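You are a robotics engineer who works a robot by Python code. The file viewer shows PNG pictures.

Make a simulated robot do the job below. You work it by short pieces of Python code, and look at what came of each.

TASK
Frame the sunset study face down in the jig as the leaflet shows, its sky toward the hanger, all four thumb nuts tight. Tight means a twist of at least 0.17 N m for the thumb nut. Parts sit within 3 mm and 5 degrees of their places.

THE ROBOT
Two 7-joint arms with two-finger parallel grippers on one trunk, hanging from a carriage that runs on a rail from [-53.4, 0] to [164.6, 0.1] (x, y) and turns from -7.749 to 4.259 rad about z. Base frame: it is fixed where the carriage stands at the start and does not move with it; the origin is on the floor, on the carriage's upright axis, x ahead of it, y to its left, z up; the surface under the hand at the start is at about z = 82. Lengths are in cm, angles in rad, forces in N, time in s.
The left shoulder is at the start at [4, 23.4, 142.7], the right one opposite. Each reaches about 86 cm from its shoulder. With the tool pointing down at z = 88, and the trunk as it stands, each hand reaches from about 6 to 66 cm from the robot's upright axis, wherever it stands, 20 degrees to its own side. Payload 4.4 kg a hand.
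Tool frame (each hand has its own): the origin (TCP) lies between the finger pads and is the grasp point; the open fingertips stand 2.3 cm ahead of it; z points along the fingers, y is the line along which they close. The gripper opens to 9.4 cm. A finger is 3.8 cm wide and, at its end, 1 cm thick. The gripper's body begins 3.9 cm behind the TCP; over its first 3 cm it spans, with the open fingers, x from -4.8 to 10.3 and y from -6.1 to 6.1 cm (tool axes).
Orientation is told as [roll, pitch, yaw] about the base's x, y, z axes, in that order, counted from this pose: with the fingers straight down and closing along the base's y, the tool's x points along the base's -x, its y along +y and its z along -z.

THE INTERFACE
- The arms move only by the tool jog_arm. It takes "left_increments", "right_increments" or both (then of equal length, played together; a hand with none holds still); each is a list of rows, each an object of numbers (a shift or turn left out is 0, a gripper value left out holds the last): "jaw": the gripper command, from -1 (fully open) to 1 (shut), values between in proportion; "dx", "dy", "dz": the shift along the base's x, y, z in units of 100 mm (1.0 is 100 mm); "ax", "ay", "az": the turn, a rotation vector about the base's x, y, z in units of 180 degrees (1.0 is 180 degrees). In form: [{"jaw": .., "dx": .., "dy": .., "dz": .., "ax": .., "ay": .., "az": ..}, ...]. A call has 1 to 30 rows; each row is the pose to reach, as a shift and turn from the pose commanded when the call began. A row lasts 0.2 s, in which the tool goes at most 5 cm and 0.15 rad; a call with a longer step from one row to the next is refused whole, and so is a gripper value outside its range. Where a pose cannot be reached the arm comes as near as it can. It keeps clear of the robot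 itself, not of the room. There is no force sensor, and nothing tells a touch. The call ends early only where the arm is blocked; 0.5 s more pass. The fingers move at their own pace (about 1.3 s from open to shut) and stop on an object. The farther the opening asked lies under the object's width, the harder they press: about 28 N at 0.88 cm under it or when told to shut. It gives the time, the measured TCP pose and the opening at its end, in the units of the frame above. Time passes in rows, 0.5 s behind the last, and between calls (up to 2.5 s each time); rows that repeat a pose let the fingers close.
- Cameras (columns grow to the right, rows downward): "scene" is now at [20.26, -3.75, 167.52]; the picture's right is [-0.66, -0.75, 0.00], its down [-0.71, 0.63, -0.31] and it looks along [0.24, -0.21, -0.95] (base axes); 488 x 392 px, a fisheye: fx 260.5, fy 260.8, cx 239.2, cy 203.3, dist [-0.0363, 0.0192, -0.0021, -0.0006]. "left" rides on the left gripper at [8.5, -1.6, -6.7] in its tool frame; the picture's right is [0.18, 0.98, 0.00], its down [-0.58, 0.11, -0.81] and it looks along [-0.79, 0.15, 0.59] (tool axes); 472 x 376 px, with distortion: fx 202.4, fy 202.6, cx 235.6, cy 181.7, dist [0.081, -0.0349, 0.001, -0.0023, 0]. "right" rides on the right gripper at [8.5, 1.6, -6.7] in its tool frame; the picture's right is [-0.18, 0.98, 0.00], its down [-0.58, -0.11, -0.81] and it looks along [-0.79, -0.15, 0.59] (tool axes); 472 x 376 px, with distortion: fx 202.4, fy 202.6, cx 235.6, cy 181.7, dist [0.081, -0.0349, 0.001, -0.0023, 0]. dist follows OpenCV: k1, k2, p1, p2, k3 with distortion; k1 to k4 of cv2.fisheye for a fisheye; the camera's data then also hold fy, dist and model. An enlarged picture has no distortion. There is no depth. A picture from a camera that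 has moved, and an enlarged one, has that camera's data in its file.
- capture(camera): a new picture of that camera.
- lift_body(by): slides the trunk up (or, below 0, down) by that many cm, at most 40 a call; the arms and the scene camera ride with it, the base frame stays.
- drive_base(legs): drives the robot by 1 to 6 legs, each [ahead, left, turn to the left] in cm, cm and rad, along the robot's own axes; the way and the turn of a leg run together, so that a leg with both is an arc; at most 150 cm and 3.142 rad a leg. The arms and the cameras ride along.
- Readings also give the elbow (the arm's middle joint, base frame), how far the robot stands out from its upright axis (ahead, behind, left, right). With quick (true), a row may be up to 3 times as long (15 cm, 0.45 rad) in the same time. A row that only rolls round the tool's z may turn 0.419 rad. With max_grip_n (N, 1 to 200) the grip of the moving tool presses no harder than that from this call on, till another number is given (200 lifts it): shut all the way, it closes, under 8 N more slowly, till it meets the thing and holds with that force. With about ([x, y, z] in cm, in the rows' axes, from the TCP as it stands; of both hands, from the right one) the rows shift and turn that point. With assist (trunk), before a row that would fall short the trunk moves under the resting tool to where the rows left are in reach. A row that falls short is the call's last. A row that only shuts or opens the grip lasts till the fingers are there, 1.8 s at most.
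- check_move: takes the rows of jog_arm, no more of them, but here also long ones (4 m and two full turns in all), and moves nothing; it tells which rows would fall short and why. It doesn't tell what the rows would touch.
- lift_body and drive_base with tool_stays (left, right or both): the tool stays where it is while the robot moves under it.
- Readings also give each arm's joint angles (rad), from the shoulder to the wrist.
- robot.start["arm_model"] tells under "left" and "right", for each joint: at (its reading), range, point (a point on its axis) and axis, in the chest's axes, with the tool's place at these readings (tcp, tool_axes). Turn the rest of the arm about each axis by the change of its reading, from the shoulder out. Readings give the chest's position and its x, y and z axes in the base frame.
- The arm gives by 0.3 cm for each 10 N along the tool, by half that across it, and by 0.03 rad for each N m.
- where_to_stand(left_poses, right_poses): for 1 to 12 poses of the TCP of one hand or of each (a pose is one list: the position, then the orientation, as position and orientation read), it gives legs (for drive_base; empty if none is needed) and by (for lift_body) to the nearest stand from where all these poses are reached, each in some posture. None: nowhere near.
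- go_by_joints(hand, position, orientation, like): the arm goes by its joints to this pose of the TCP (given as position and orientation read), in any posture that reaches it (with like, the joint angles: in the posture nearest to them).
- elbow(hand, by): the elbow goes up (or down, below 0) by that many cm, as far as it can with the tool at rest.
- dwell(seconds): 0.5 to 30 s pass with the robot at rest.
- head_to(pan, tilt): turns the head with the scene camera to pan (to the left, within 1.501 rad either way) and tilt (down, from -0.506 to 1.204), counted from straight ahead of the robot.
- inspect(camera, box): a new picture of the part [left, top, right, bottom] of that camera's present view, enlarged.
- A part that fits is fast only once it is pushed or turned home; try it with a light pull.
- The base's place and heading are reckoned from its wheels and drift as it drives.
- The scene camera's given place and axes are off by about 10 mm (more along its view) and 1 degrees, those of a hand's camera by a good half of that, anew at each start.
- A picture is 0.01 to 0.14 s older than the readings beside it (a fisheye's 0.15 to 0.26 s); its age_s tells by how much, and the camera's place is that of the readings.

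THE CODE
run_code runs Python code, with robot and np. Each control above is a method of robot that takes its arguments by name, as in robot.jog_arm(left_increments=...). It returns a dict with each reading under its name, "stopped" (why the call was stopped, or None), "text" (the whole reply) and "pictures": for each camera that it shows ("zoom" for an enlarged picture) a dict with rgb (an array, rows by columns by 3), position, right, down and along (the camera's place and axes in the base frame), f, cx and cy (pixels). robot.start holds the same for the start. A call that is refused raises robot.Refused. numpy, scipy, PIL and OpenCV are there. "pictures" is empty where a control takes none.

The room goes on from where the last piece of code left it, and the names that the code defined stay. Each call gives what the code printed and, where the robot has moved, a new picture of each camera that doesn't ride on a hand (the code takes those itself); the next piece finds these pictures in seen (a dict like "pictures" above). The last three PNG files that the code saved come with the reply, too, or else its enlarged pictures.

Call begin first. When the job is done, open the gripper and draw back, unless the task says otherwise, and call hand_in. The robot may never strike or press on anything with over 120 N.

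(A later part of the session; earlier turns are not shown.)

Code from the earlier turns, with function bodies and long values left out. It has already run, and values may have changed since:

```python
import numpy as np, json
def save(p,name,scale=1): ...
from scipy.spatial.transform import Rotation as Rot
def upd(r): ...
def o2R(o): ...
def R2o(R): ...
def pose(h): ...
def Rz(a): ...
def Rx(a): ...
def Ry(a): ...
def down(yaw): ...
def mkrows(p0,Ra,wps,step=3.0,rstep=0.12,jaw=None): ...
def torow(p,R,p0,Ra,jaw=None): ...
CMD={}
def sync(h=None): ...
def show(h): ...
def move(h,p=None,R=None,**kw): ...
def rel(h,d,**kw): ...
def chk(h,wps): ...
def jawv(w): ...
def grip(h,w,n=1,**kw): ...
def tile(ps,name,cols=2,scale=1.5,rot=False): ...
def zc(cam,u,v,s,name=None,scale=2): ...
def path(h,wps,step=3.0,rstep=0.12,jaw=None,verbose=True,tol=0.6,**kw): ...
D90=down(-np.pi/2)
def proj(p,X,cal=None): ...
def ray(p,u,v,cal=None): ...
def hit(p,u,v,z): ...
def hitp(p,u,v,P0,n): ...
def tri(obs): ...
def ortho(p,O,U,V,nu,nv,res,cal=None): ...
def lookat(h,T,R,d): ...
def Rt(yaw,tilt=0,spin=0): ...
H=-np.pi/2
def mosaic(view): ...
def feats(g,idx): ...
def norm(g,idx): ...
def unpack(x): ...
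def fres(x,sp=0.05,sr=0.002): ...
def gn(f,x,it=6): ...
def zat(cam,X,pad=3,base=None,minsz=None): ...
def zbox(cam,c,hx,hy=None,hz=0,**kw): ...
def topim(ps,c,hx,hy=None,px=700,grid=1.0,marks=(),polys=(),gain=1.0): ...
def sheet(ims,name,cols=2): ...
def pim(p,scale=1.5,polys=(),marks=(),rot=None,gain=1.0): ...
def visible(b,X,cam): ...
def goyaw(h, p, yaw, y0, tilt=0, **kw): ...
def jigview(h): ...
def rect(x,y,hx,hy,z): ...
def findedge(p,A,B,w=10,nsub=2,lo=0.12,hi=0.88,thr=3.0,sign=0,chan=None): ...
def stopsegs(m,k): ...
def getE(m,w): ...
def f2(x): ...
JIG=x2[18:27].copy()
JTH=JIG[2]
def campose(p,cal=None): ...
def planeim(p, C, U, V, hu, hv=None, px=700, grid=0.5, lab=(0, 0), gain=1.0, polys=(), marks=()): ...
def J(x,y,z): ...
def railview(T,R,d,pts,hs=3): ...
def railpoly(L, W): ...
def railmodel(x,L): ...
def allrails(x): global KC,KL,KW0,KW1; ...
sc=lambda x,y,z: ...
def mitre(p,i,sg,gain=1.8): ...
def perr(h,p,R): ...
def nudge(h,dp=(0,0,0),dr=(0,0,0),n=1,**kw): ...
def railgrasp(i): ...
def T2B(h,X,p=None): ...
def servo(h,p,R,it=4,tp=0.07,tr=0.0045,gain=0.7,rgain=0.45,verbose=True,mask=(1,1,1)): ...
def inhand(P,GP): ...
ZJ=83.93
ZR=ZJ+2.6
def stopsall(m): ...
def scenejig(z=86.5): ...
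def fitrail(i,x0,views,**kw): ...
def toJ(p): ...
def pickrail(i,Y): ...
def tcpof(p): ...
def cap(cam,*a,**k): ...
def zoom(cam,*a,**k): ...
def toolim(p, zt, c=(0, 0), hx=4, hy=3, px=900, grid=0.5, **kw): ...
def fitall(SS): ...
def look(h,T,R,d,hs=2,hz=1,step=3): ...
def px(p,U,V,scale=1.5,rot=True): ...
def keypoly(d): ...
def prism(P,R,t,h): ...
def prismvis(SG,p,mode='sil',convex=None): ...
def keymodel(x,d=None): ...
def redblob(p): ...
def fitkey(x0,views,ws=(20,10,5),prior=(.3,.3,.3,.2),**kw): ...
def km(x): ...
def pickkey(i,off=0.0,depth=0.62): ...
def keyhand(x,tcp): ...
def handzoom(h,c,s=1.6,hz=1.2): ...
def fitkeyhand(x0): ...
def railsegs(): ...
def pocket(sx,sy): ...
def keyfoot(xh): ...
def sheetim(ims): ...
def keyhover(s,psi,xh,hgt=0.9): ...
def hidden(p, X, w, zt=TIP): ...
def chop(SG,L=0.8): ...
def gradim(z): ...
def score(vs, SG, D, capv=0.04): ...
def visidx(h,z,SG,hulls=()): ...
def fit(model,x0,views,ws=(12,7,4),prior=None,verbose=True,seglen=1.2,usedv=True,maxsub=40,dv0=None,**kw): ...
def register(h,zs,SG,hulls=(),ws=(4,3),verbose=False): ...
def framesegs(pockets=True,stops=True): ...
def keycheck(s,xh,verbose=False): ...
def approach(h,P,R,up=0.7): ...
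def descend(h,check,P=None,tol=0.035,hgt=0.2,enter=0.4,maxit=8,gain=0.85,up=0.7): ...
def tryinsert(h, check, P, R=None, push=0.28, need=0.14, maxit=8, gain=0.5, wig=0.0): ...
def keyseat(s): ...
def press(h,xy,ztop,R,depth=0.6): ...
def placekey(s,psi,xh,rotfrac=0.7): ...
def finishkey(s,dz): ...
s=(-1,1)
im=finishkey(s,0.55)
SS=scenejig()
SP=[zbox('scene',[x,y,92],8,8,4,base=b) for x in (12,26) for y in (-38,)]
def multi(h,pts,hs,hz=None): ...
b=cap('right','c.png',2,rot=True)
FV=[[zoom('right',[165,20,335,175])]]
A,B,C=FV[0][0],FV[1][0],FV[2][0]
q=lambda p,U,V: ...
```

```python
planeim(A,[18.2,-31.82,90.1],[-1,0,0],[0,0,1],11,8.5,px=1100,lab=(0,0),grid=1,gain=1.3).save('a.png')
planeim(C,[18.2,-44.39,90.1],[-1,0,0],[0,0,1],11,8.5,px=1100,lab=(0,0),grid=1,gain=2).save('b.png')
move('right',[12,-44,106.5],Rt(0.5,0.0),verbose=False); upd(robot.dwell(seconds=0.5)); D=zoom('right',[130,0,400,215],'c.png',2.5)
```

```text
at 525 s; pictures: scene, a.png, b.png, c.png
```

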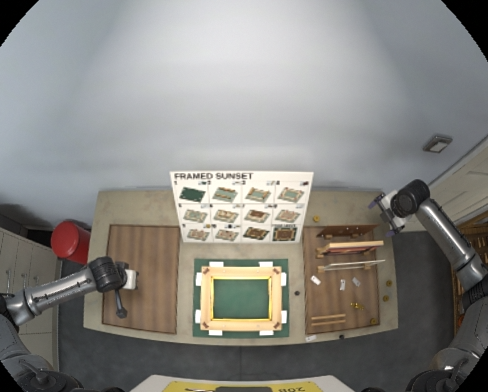

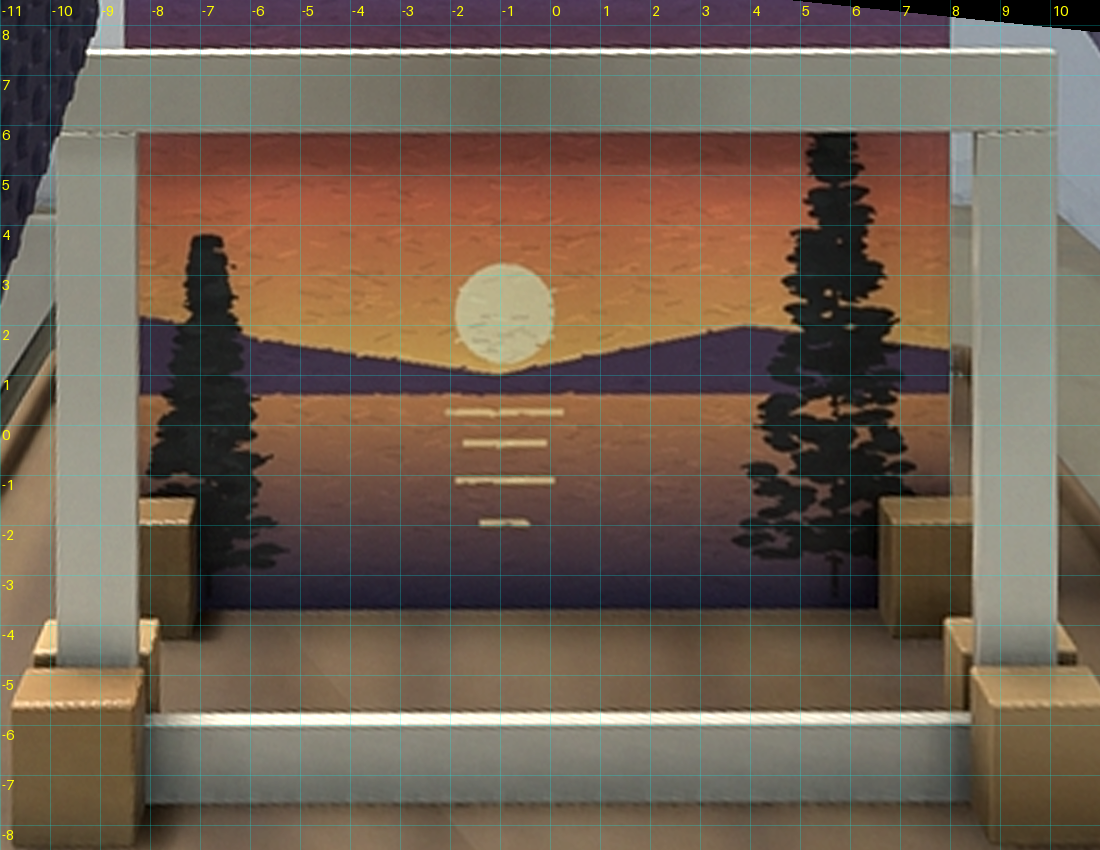

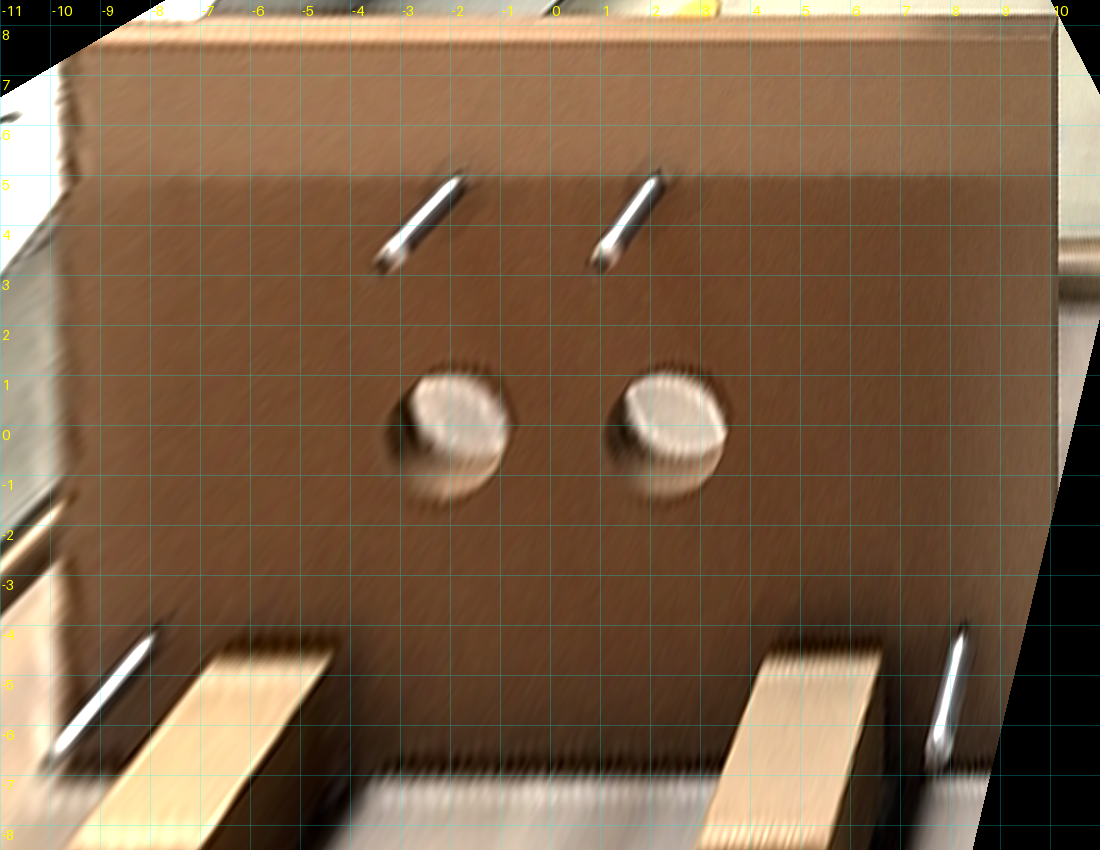

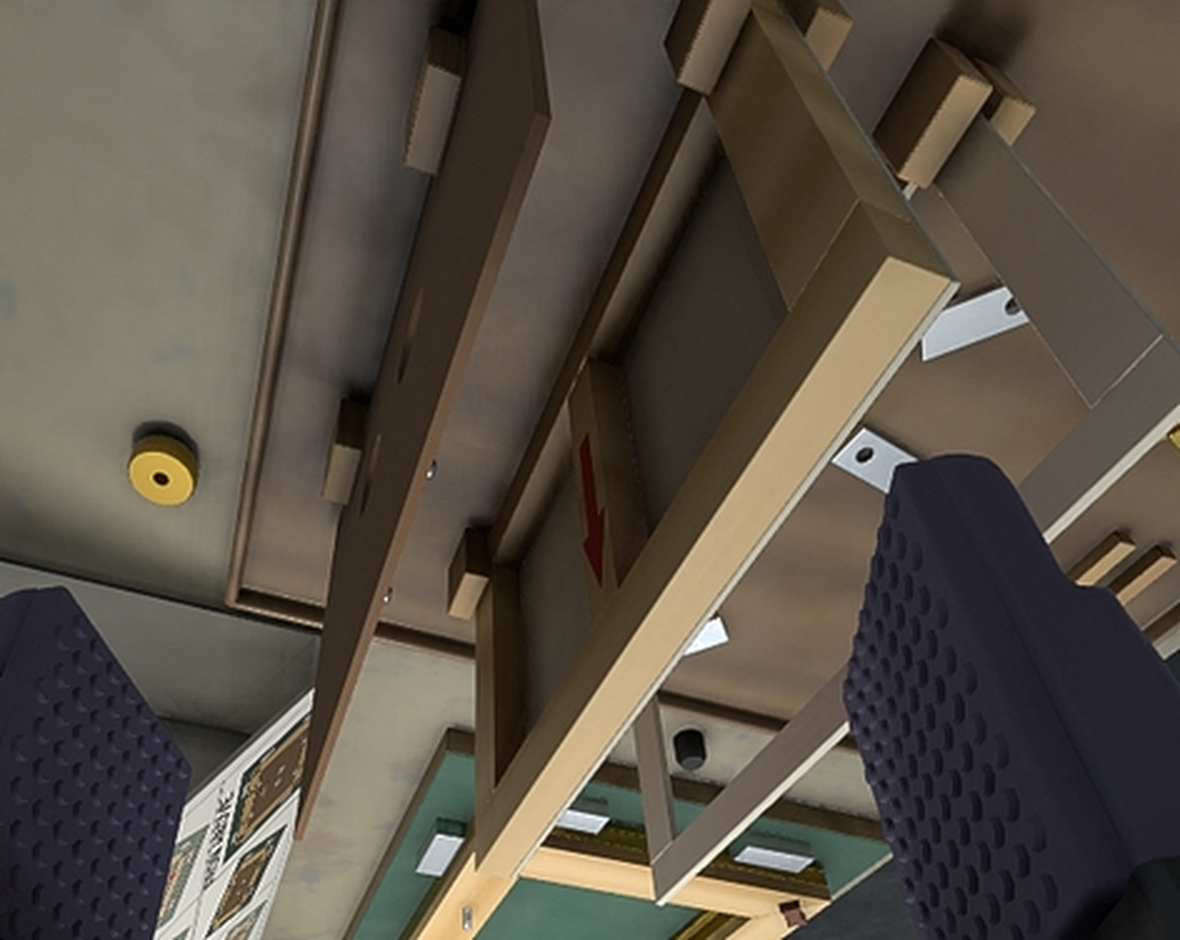

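```python
def rectsegs(c,U,V,hu,hv):
    P=np.array([c+a*hu*U+b*hv*V for a,b in((-1,-1),(1,-1),(1,1),(-1,1))]); return np.stack([P,np.roll(P,-1,0)],1)
def plate(c,R,th,bar=None,hu=10,hv=7.5):
    # R columns: U (long), V (short, up/sky), N ; c = centre of the +N face
    U,V,N=R.T; S=[rectsegs(c,U,V,hu,hv),rectsegs(c-N*th,U,V,hu,hv)]
    if bar: S+=[rectsegs(c,U,V,hu-bar,hv-bar),rectsegs(c-N*th,U,V,hu-bar,hv-bar)]
    return np.concatenate(S)
RUP=np.array([[-1,0,0],[0,0,1],[0,1,0.]]).T
print(np.linalg.det(RUP))
def upright(x,th,bar=None): return plate(np.array(x[:3]),Rz(x[3])@Rx(x[4])@RUP,th,bar)
xs_=fit(lambda x:upright(x,x[5],x[6]),[18.18,-31.82,90.1,0.002,0,0.3,1.6],[(A,[0,1,3,9,10,11,12,6]),(B,[0,1,3,6,10,12]),(C,[6,2])]+[(p,[2,6,12]) for p in SP],ws=(6,4,3),prior=[.2,.2,.2,.01,.02,.03,.05],seglen=2)
xc_=fit(lambda x:upright(x,x[5]),[18.18,-37.35,90.1,0.002,0,1.4],[(A,[0,1]),(B,[0,1,3,6]),(C,[6,2]),(D,[6,2])]+[(p,[2,6]) for p in SP],ws=(6,4,3),prior=[.2,.2,.2,.01,.02,.1],seglen=2)
sheet([pim(p,1.4,polys=list(upright(xs_,0.3,1.6))+list(upright(xc_,1.4))) for p in (A,B,C,SP[1])],'a.png')
Rh=Rx(-np.pi/2)@Rt(0); print(Rh.round(2))
chk('right',[([14,-34,108],Rt(0)),([18.2,-20,106],Rt(0)),([18.2,-21,102],Rx(-np.pi/4)@Rt(0)),([18.2,-23,97],Rh),([18.2,-30.1,96.8],Rh),([18.2,-30.1,102],Rh),([18.2,-25,106],Rh),([30,-27,104],Rx(-np.pi/4)@Rt(0)),([45,-29,100],Rt(0)),([55.6,-29,89],Rx(-0.13)@Rt(0))])
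```

```text
1.0
fit n 161 med 0.23 p90 0.72 [ 18.101 -31.808  90.056   0.002  -0.001   0.286   1.594]
fit n 104 med 0.14 p90 0.44 [ 18.076 -37.261  90.059   0.002   0.001   1.404]
[[-1.  0.  0.]
 [ 0.  0. -1.]
 [ 0. -1. -0.]]
every row is in reach
at 525 s; pictures: scene, a.png
```

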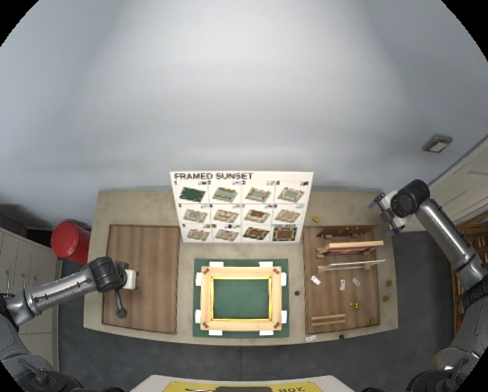

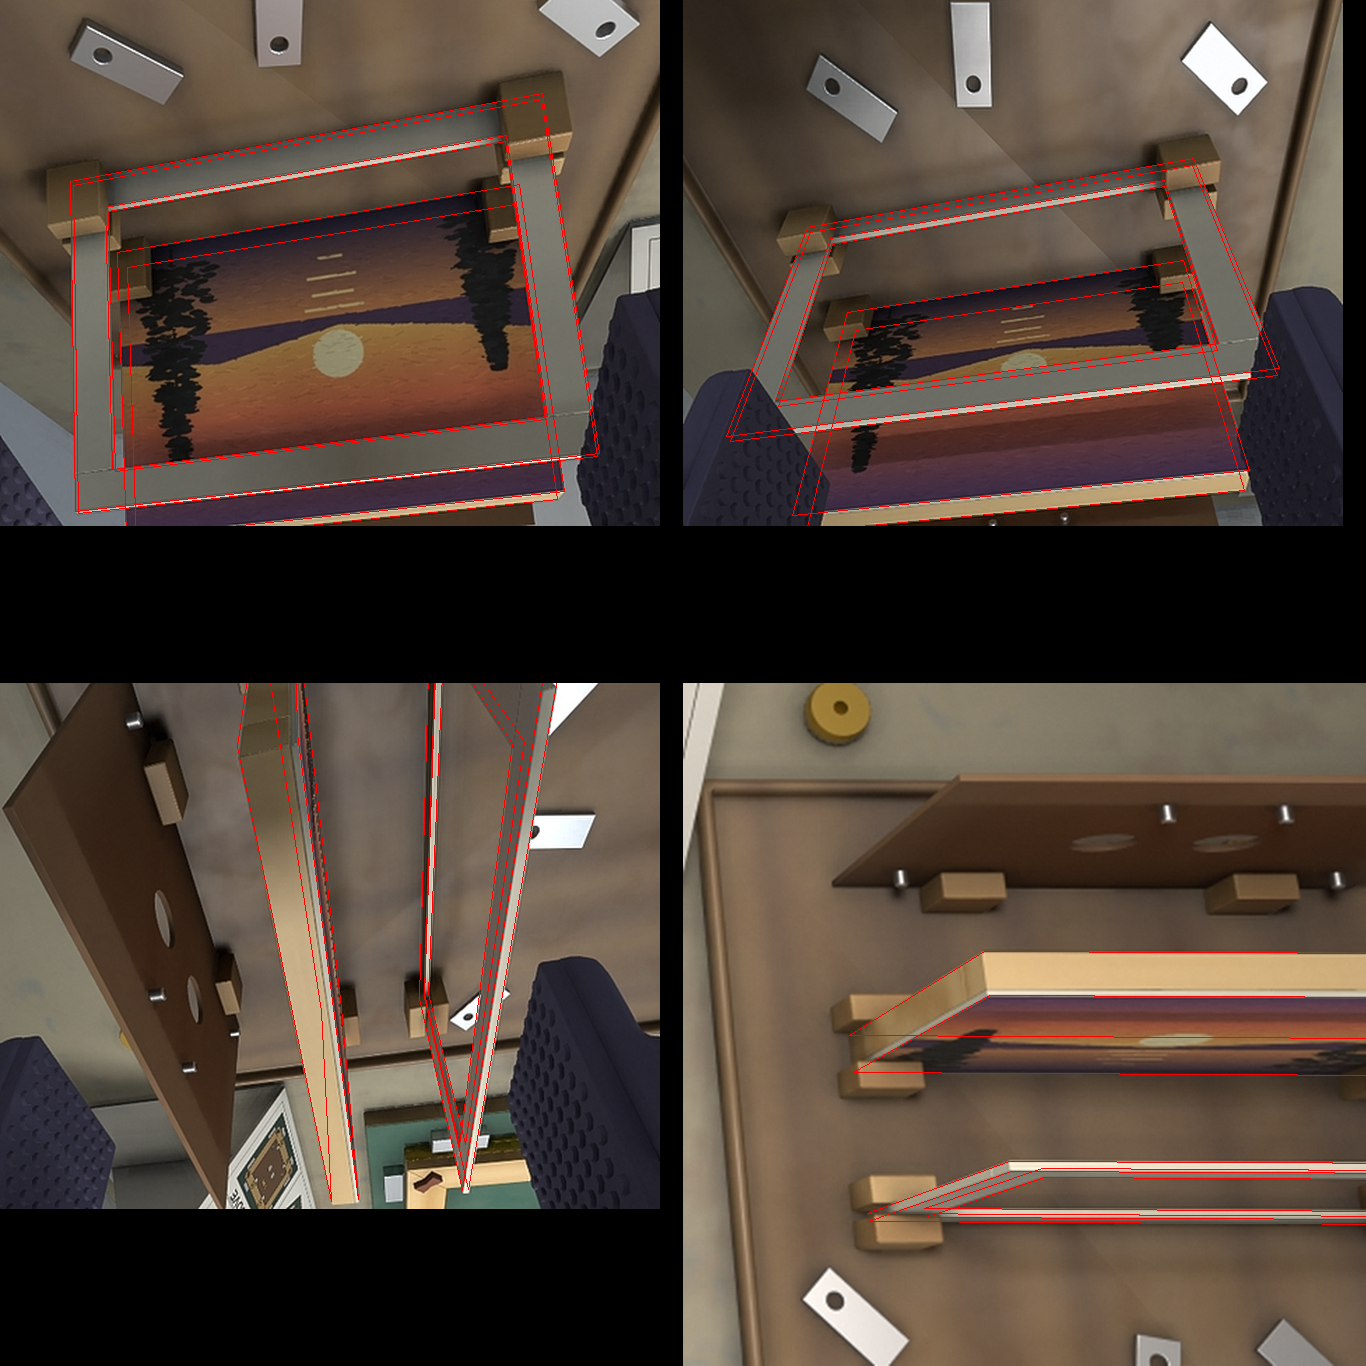

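```python
Rh=Rz(0.002)@Rx(-np.pi/2)@Rt(0)
path('right',[([14,-34,108],Rt(0)),([18.1,-20,106],Rt(0)),([18.1,-21,102],Rx(-np.pi/4)@Rt(0)),([18.1,-24,97],Rh)])
grip('right',3.3)
g=np.array([18.1,-30.15,96.76])
move('right',g+[0,2,0],Rh,step=1.5); servo('right',g+[0,2,0],Rh)
b=cap('right'); z=zoom('right',[130,0,380,200]); 
S_=upright(xs_,0.29,1.6)
sheet([pim(b,1.6,polys=chop(S_,1)),pim(z,1.6,polys=S_)],'a.png')
```

```text
right p [ 18.27 -24.28  96.97] o [-1.576  0.004  0.009] w 9.42 q [-0.32  0.94 -0.98  1.62 -1.76 -1.24  0.98] t 530.0
right grip 3.35 None
right p [ 17.96 -28.3   96.73] o [-1.576  0.004  0.009] w 3.35 q [-0.23  0.93 -0.99  1.59 -1.72 -1.18  0.98] t 532.2
right at [ 18.19 -28.04  96.59] err [-0.09 -0.11  0.17] [-0.0008 -0.001  -0.002 ] bias [-0.01 -0.07  0.09]
at 534 s; pictures: scene, a.png
```

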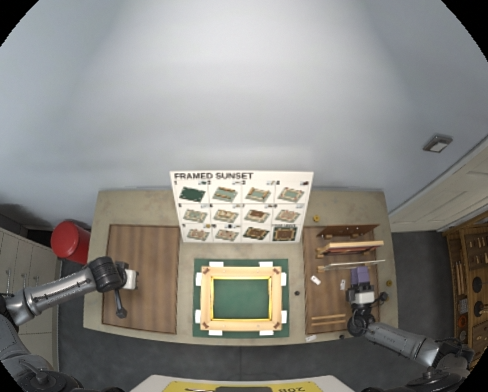

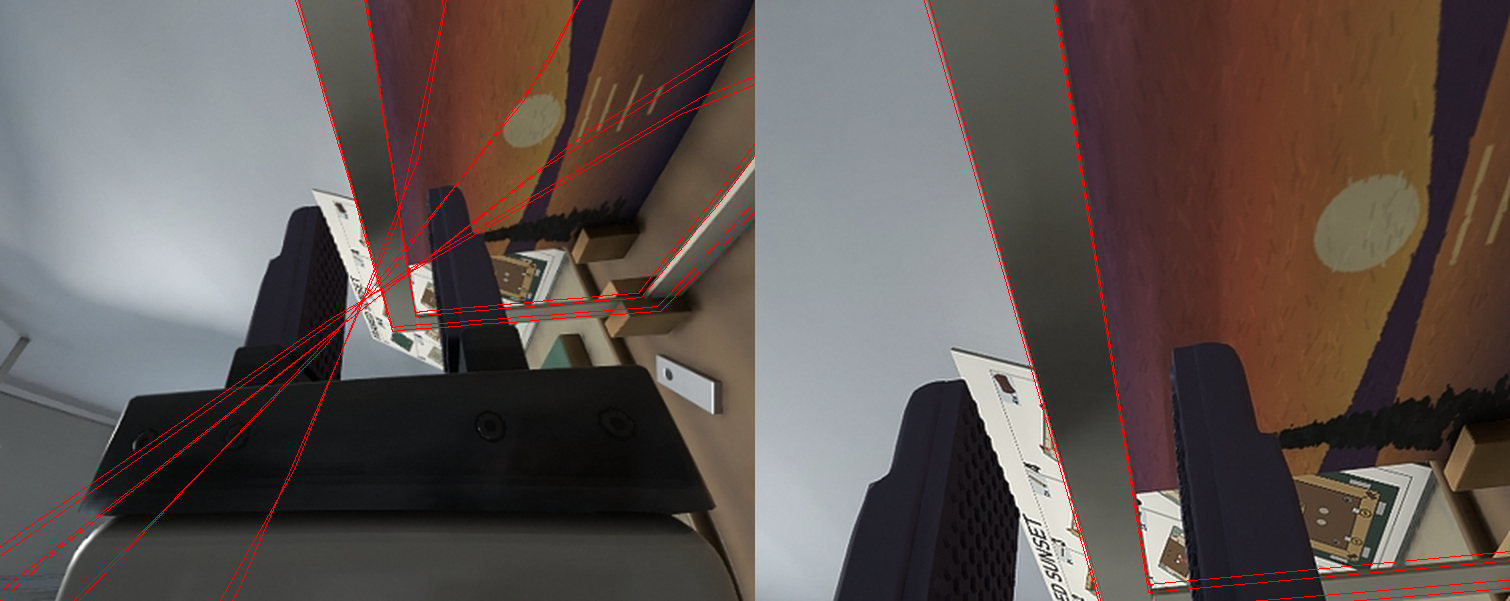

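```python
rel('right',[0,-2,0.1],step=0.6); servo('right',g+[0,0,0.04],Rh,it=3,gain=0.5)
z=zoom('right',[170,60,340,195]); o,R=z['tcp']
im1=planeim(z,o+R@[0,-1.66,0.5],R[:,0],-R[:,2],3,3,lab=(0,-0.5),gain=3,px=600)
grip('right',2.0); grip('right',0.5,n=2); show('right')
z=zoom('right',[170,60,340,195]); o,R=z['tcp']
im2=planeim(z,o+R@[0,-0.8,0.5],R[:,0],-R[:,2],3,3,lab=(0,-0.5),gain=3,px=600)
sheet([im1,im2,pim(z,1.3,gain=2)],'a.png',3)
```

```text
right p [ 18.08 -30.03  96.79] o [-1.57   0.002  0.003] w 3.35 q [-0.2   0.92 -0.98  1.58 -1.7  -1.14  0.98] t 535.7
right at [ 18.1  -30.08  96.76] err [ 0.   -0.07  0.04] [-0.0008 -0.001  -0.001 ] bias [-0.05 -0.07  0.15]
right grip 2.04 None
right grip 1.5 None
right p [ 18.1  -30.1   96.79] o [-1.57   0.001  0.003] w 1.5 q [-0.2   0.92 -0.98  1.58 -1.7  -1.14  0.98] t 538.7
at 539 s; pictures: scene, a.png
```

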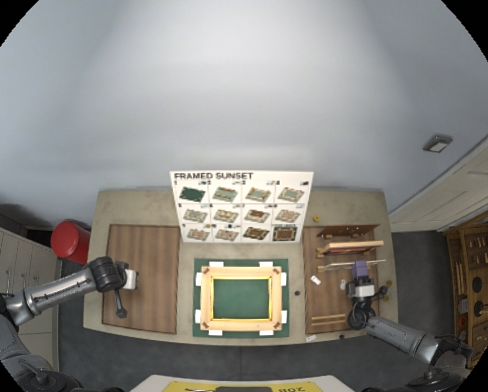

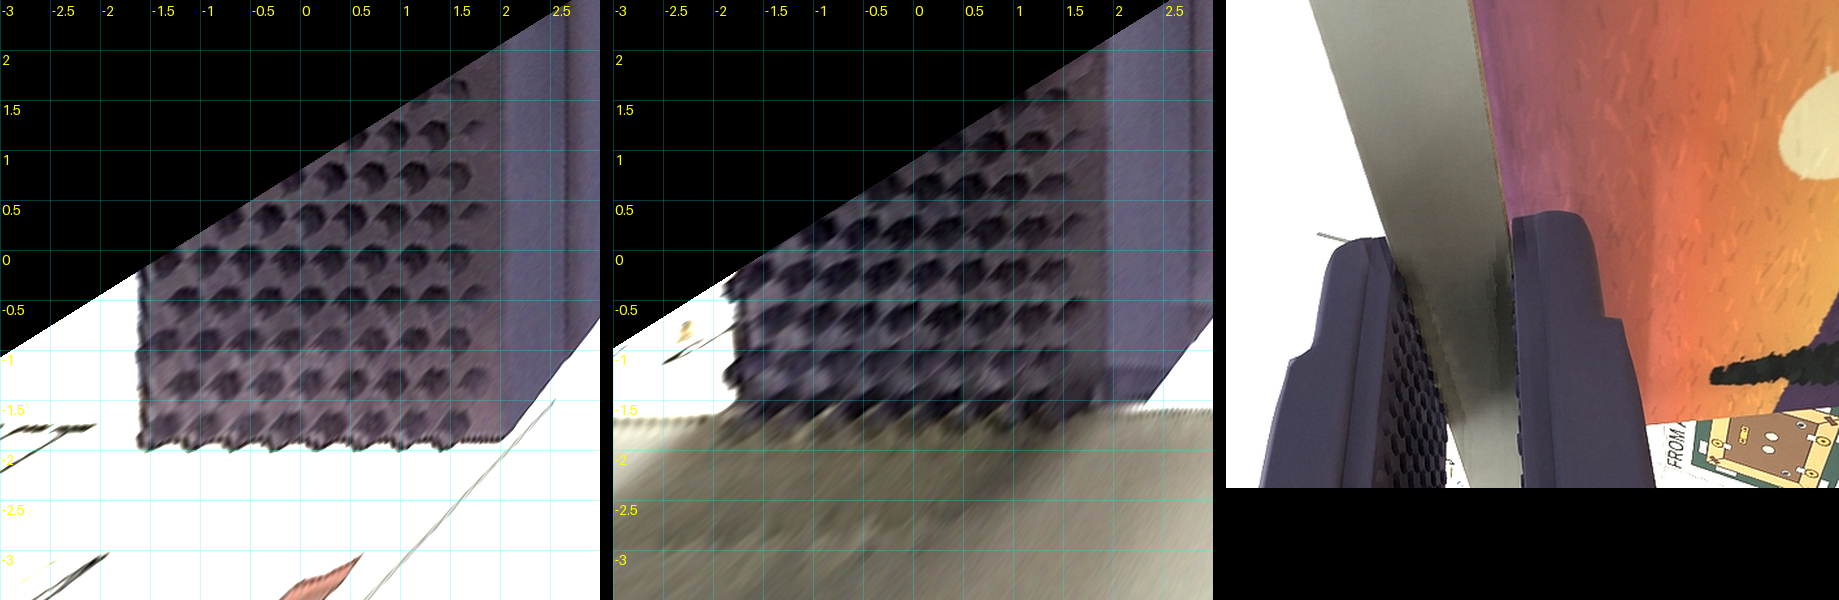

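```python
GP=pose('right')
def toT(c,R,GP): return GP[1].T@(c-GP[0]), GP[1].T@R
cS,RS=toT(np.array(xs_[:3]),Rz(xs_[3])@Rx(xs_[4])@RUP,GP); print(cS.round(2)); print(RS.round(3))
rel('right',[0,0,1],step=0.5,verbose=False); rel('right',[0,0,4],step=1.2); rel('right',[0,5,2],step=2)
def held(x,c,R,tcp):
    o,Q=tcp; return o+Q@(c+x[:3]), Q@Rot.from_rotvec(x[3:6]).as_matrix()@R
def fitheld(h,c,R,model,zs,prior=(.15,.1,.15,.03,.02,.02),ws=(10,6,3),keep=None):
    tcp=zs[0]['tcp']; m=lambda x:model(*held(x,c,R,tcp)); SG=m(np.zeros(6))
    vs=[(z,[k for k in visidx(z['cam'],z,SG) if keep is None or keep(z,SG,k)]) for z in zs]
    x=fit(m,np.zeros(6),vs,ws=ws,prior=prior,usedv=False,seglen=1.0)
    return c+x[:3],Rot.from_rotvec(x[3:6]).as_matrix()@R,sheetim([pim(z,1.5,polys=m(x)[idx],gain=1.3) for z,idx in vs])
def chopn(SG,n): return np.concatenate([np.stack([A+(B-A)*(np.arange(k)/k)[:,None],A+(B-A)*(np.arange(1,k+1)/k)[:,None]],1) for (A,B),k in zip(SG,n)])
def spmodel(c,R):
    S=plate(c,R,0.29,1.6); return chopn(S[[0,1,2,3,8,9,10,11]],[10,8]*4)
zs=[zoom('right',[150,0,350,225]),zoom('right',[300,0,472,230])]
cS,RS,im=fitheld('right',cS,RS,spmodel,zs,ws=(6,4,3)); im.save('a.png'); print(cS.round(2)); print(RS.round(3))
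```

```text
[-0.    6.73  1.71]
[[ 1.     0.001 -0.001]
 [ 0.001 -1.     0.002]
 [-0.001 -0.002 -1.   ]]
right p [ 17.96 -30.16 101.81] o [-1.57   0.002  0.003] w 1.5 q [-0.25  1.03 -0.94  1.78 -1.62 -1.13  0.87] t 540.6
right p [ 17.97 -25.04 104.01] o [-1.57   0.002  0.003] w 1.5 q [-0.37  1.1  -0.95  1.89 -1.65 -1.24  0.85] t 541.7
fit n 18 med 0.08 p90 0.14 [-0.    -0.006 -0.072  0.015  0.005 -0.003]
[-0.    6.73  1.64]
[[ 1.    -0.002 -0.006]
 [-0.002 -1.     0.017]
 [-0.006 -0.017 -1.   ]]
at 542 s; pictures: scene, a.png
```

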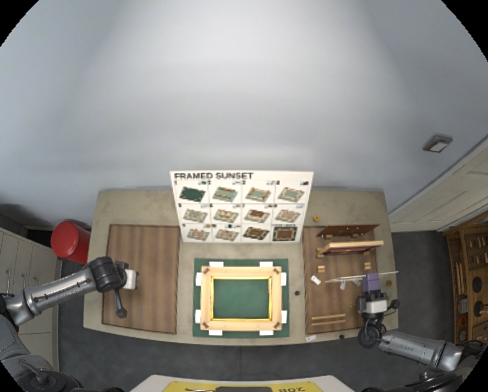

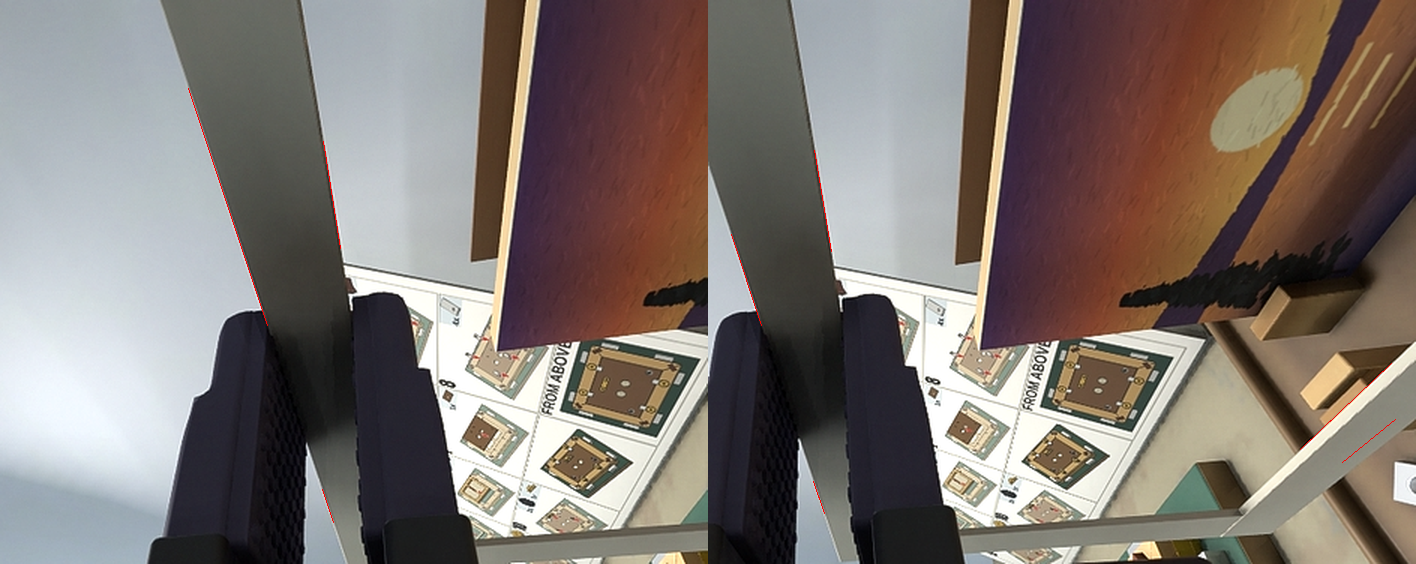

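```python
R0y=Rt(JTH)
path('right',[([20,-26,105],Rx(-np.pi/4)@Rt(0)),([24,-27,104],R0y),([45,-29,100],R0y),([55.65,-29,94],R0y)],rstep=0.08,step=2.5)
move('left',[78,-16,96],Rt(-np.pi+0.15,0.55)); upd(robot.dwell(seconds=0.5))
bl=cap('left'); br=cap('right'); bs=cap('scene')
c,R=held(np.zeros(6),cS,RS,pose('right')); SG=plate(c,R,0.29,1.6)
zl=zbox('left',c,10,8,2,base=bl); zs_=zbox('scene',c,11,9,base=bs)
sheet([pim(zl,1.6,polys=SG,rot=True),pim(zs_,1.5,polys=SG),pim(br,1.6,polys=spmodel(c,R)[visidx('right',br,spmodel(c,R))])],'a.png')
```

```text
right p [ 55.59 -29.05  93.93] o [-0.003 -0.002  0.003] w 1.5 q [ 0.34  0.26 -1.26  1.71  0.4  -1.56 -0.34] t 549.4
left p [ 77.73 -16.04  96.21] o [ 0.007 -0.554 -2.997] w 0.0 q [ 0.28  1.13 -1.58  2.12  0.34 -0.46 -0.04] t 552.5
at 553 s; pictures: scene, a.png
```

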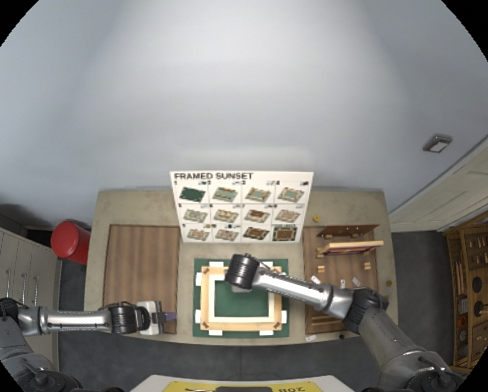

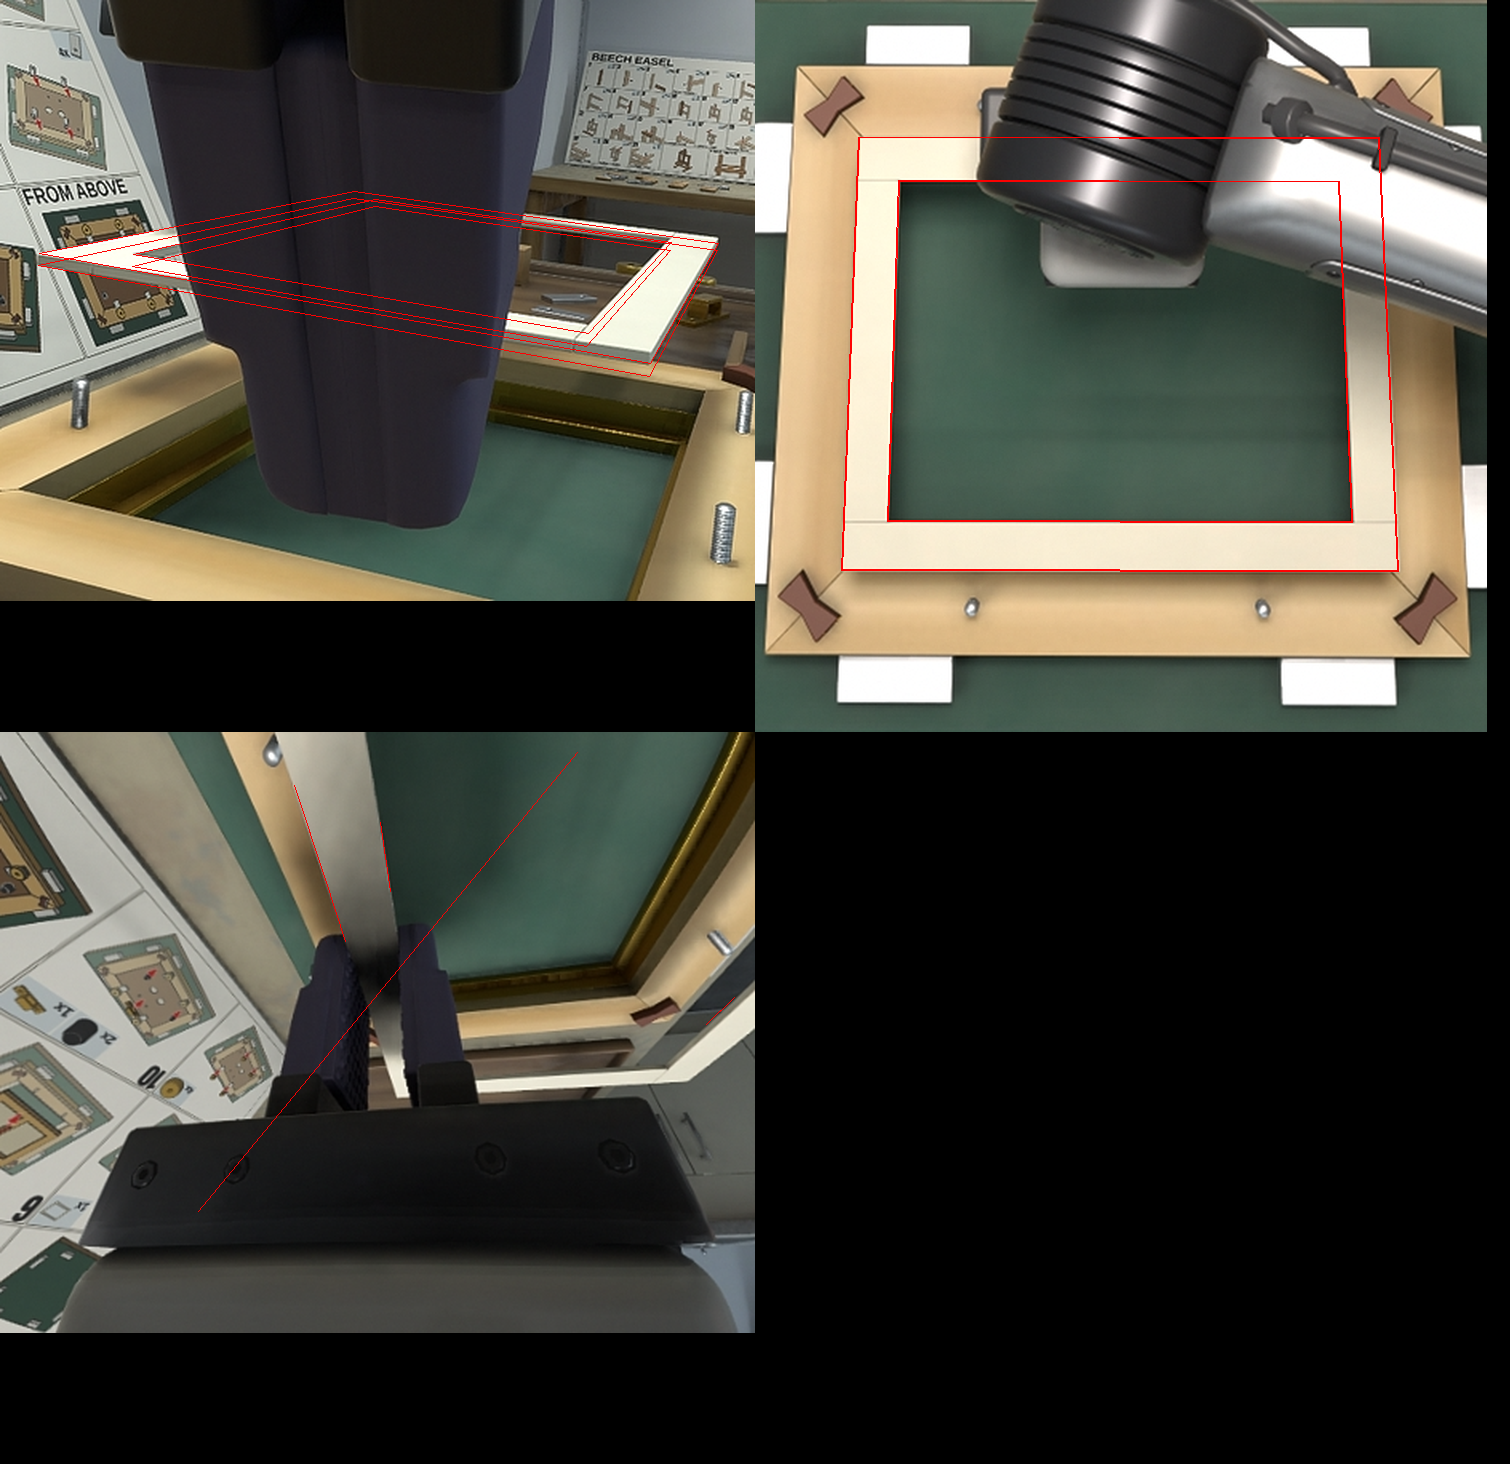

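```python
grip('left',9.42)
move('left',[76,-21,97],Rt(-np.pi,0.3),verbose=False); upd(robot.dwell(seconds=0.5))
def frameonly():
    SG=railsegs(); return chop(SG[[k for k in range(48) if k%12 in (5,11)]],1.5)
def regscene(zs):
    fit(lambda x:stopsall(JIG),[0.],zs,prior=[1],ws=(8,5),verbose=False,chan=[1,-0.5,0.5])
def sceneviews(z=87):
    b=cap('scene'); SS=[zbox('scene',J(x,y,z),7.9,6.8,base=b) for x in (-7.8,7.8) for y in (-6.5,6.5)]; regscene(SS); return SS
def sidevis(z,SG,c,R,th,bar):
    return visidx(z['cam'],z,SG)
def fitplate(c,R,th,bar,SS,ZL,ws=(14,7,4)):
    def m(x):
        S=plate(c+x[:3],Rot.from_rotvec(x[3:]).as_matrix()@R,th,bar); return chopn(S,[5,4]*(len(S)//2))
    SG=m(np.zeros(6)); lab=np.repeat(np.arange(len(SG)//9*2),[5,4]*(len(SG)//9)); U,V,N=R.T
    outn=[-V,U,V,-U]; vs=[]
    for z in list(SS)+list(ZL):
        o,_=campose(z); idx=[]
        for k in visidx(z['cam'],z,SG):
            g,e=divmod(lab[k],4); n=outn[e]*(1 if g<2 else -1); d=o-SG[k].mean(0); f=n@d/np.linalg.norm(d)
            up=N@d>0
            if z['cam']=='scene':
                if g%2==0: idx.append(k)
            elif (g%2==(0 if up else 1) and f<0.0) or (g%2==(1 if up else 0) and f>0.1): idx.append(k)
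        vs.append((z,idx))
    x=fit(m,np.zeros(6),vs,ws=ws,prior=[.3,.3,.3,.05,.05,.03],usedv=False,seglen=1.3)
    return c+x[:3],Rot.from_rotvec(x[3:]).as_matrix()@R,[(z,m(x)[i]) for z,i in vs]
def leftviews(c):
    bl=cap('left'); ZL=[zoom('left',[95,0,385,231])]
    register('left',ZL,frameonly()); return ZL
SS=sceneviews(); ZL=leftviews(c)
c,R=held(np.zeros(6),cS,RS,pose('right'))
c,R,vv=fitplate(c+[0,0,0.15],Rx(0.02)@R,0.29,1.6,SS,ZL,ws=(20,10,5,3))
print(c.round(2),R.round(4)); cS,RS=toT(c,R,pose('right')); print(cS.round(2),RS.round(4))
sheet([pim(z,1.3,polys=sg) for z,sg in vv],'a.png',3)
```

```text
left grip 9.42 None
fit n 125 med 0.47 p90 1.41 [-0.035 -0.034 -0.039 -0.011 -0.021 -0.   ]
[ 55.54 -22.34  92.38] [[-0.9999  0.0048 -0.0165]
 [-0.005  -0.9999  0.011 ]
 [-0.0164  0.011   0.9998]]
[0.03 6.69 1.53] [[ 0.9999 -0.0018  0.0145]
 [-0.002  -1.      0.008 ]
 [ 0.0145 -0.008  -0.9999]]
at 556 s; pictures: scene, a.png
```

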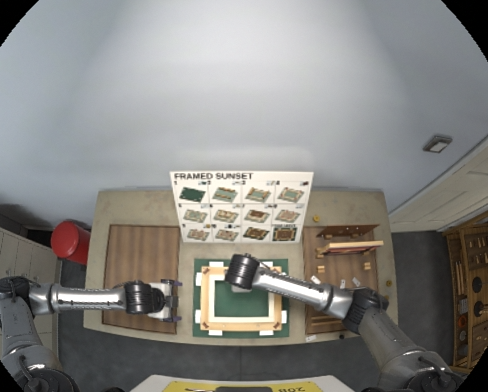

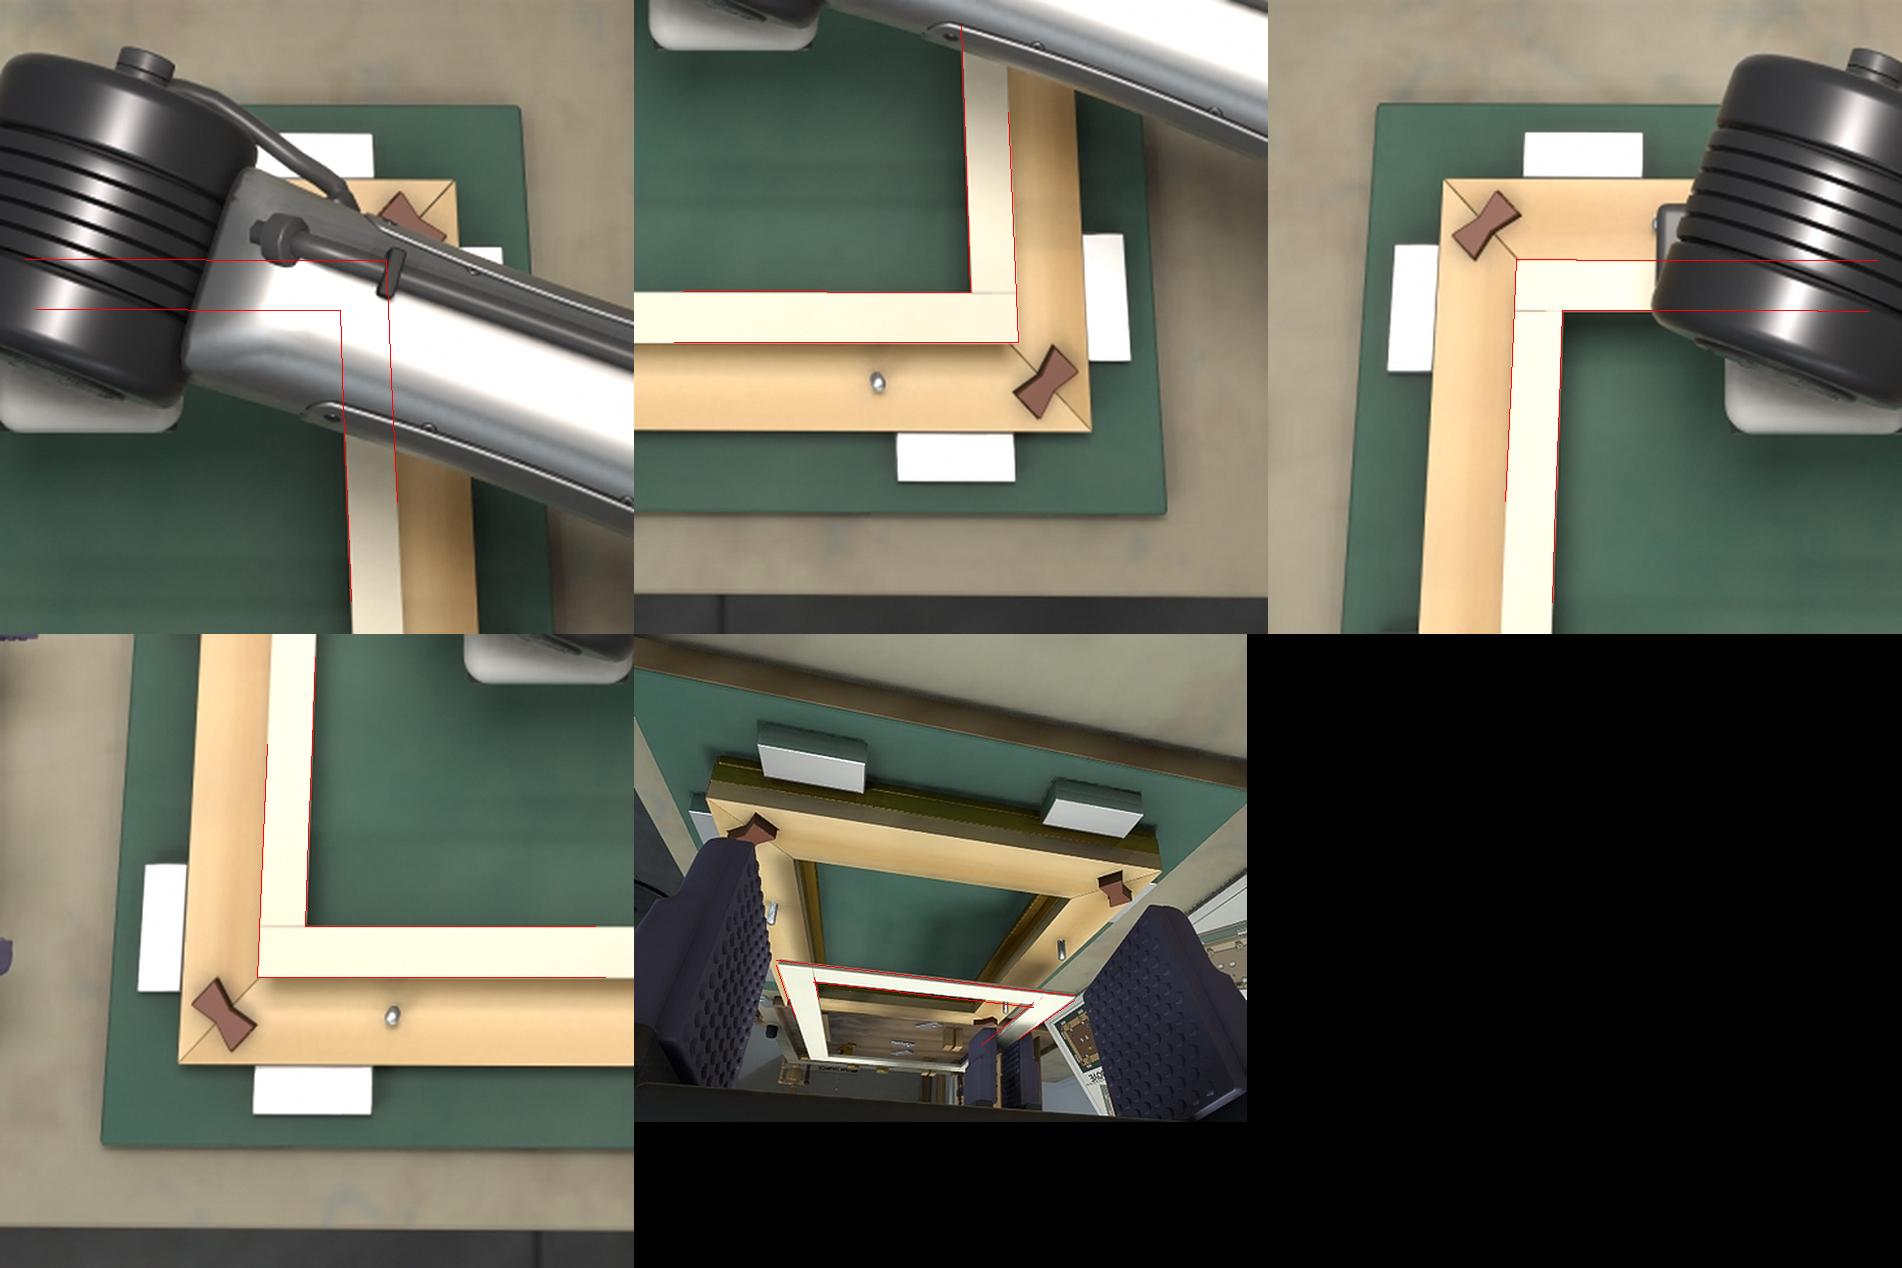

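```python
FC=np.array([-0.024,0.024]); ZLIP=ZJ+0.6
RFL=np.diag([-1.,-1,1])
def tcp_for(c,R,cS,RS):
    Q=R@RS.T; return c-Q@cS,Q
def sp_target(alpha,zedge,yedge,xoff=0):
    R=Rz(JTH+0.0005)@Rx(-alpha)@RFL; e=J(FC[0]+xoff,yedge,zedge)   # middle of the near bottom edge
    return e+R[:,1]*7.5+R[:,2]*0.29,R
def corners(c,R,th): 
    P=plate(c,R,th)[4:8,0]; return np.array([[*(toJ(p)-FC),p[2]] for p in P]).round(2)
def spcheck(ws=(12,6,3)):
    upd(robot.dwell(seconds=0.5)); SS=sceneviews(); ZL=leftviews(None)
    c,R=held(np.zeros(6),cS,RS,pose('right')); c,R,vv=fitplate(c,R,0.29,1.6,SS,ZL,ws=ws)
    print(corners(c,R,0.29).tolist())
    sheet([pim(z,1.0,polys=sg) for z,sg in vv[1:]],'a.png',4)
    topim(SS,J(0,0,ZR),14,11.5,px=1200,grid=0).save('b.png')
    return c,R
ct,Rtg=sp_target(0.149,ZR+0.45,7.15); t,Q=tcp_for(ct,Rtg,cS,RS); print(t.round(2))
move('right',t+[0,0,2],Q,step=1.5,rstep=0.05); move('right',t,Q,step=0.7); servo('right',t,Q,it=2,gain=0.5)
c,R=spcheck(); print(corners(ct,Rtg,0.29).tolist())
```

```text
[ 55.69 -28.98  90.84]
right p [ 55.73 -28.9   92.84] o [-0.15   0.012  0.004] w 1.5 q [ 0.32  0.27 -1.32  1.7   0.24 -1.5  -0.28] t 557.3
right p [ 55.7  -29.23  90.96] o [-0.145  0.012  0.002] w 1.5 q [ 0.32  0.26 -1.32  1.63  0.23 -1.44 -0.29] t 558.4
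right at [ 55.63 -28.98  90.79] err [ 0.06 -0.    0.05] [ 0.004   0.002  -0.0032] bias [ 0.06  0.12 -0.02]
fit n 186 med 0.46 p90 1.69 [ 0.072 -0.015  0.128  0.005  0.012 -0.002]
[[9.97, 7.14, 86.94], [-10.03, 7.1, 87.15], [-9.98, -7.74, 89.36], [10.02, -7.7, 89.15]]
[[10.0, 7.13, 86.98], [-10.0, 7.12, 86.98], [-9.99, -7.71, 89.21], [10.01, -7.7, 89.21]]
at 560 s; pictures: scene, a.png, b.png
```

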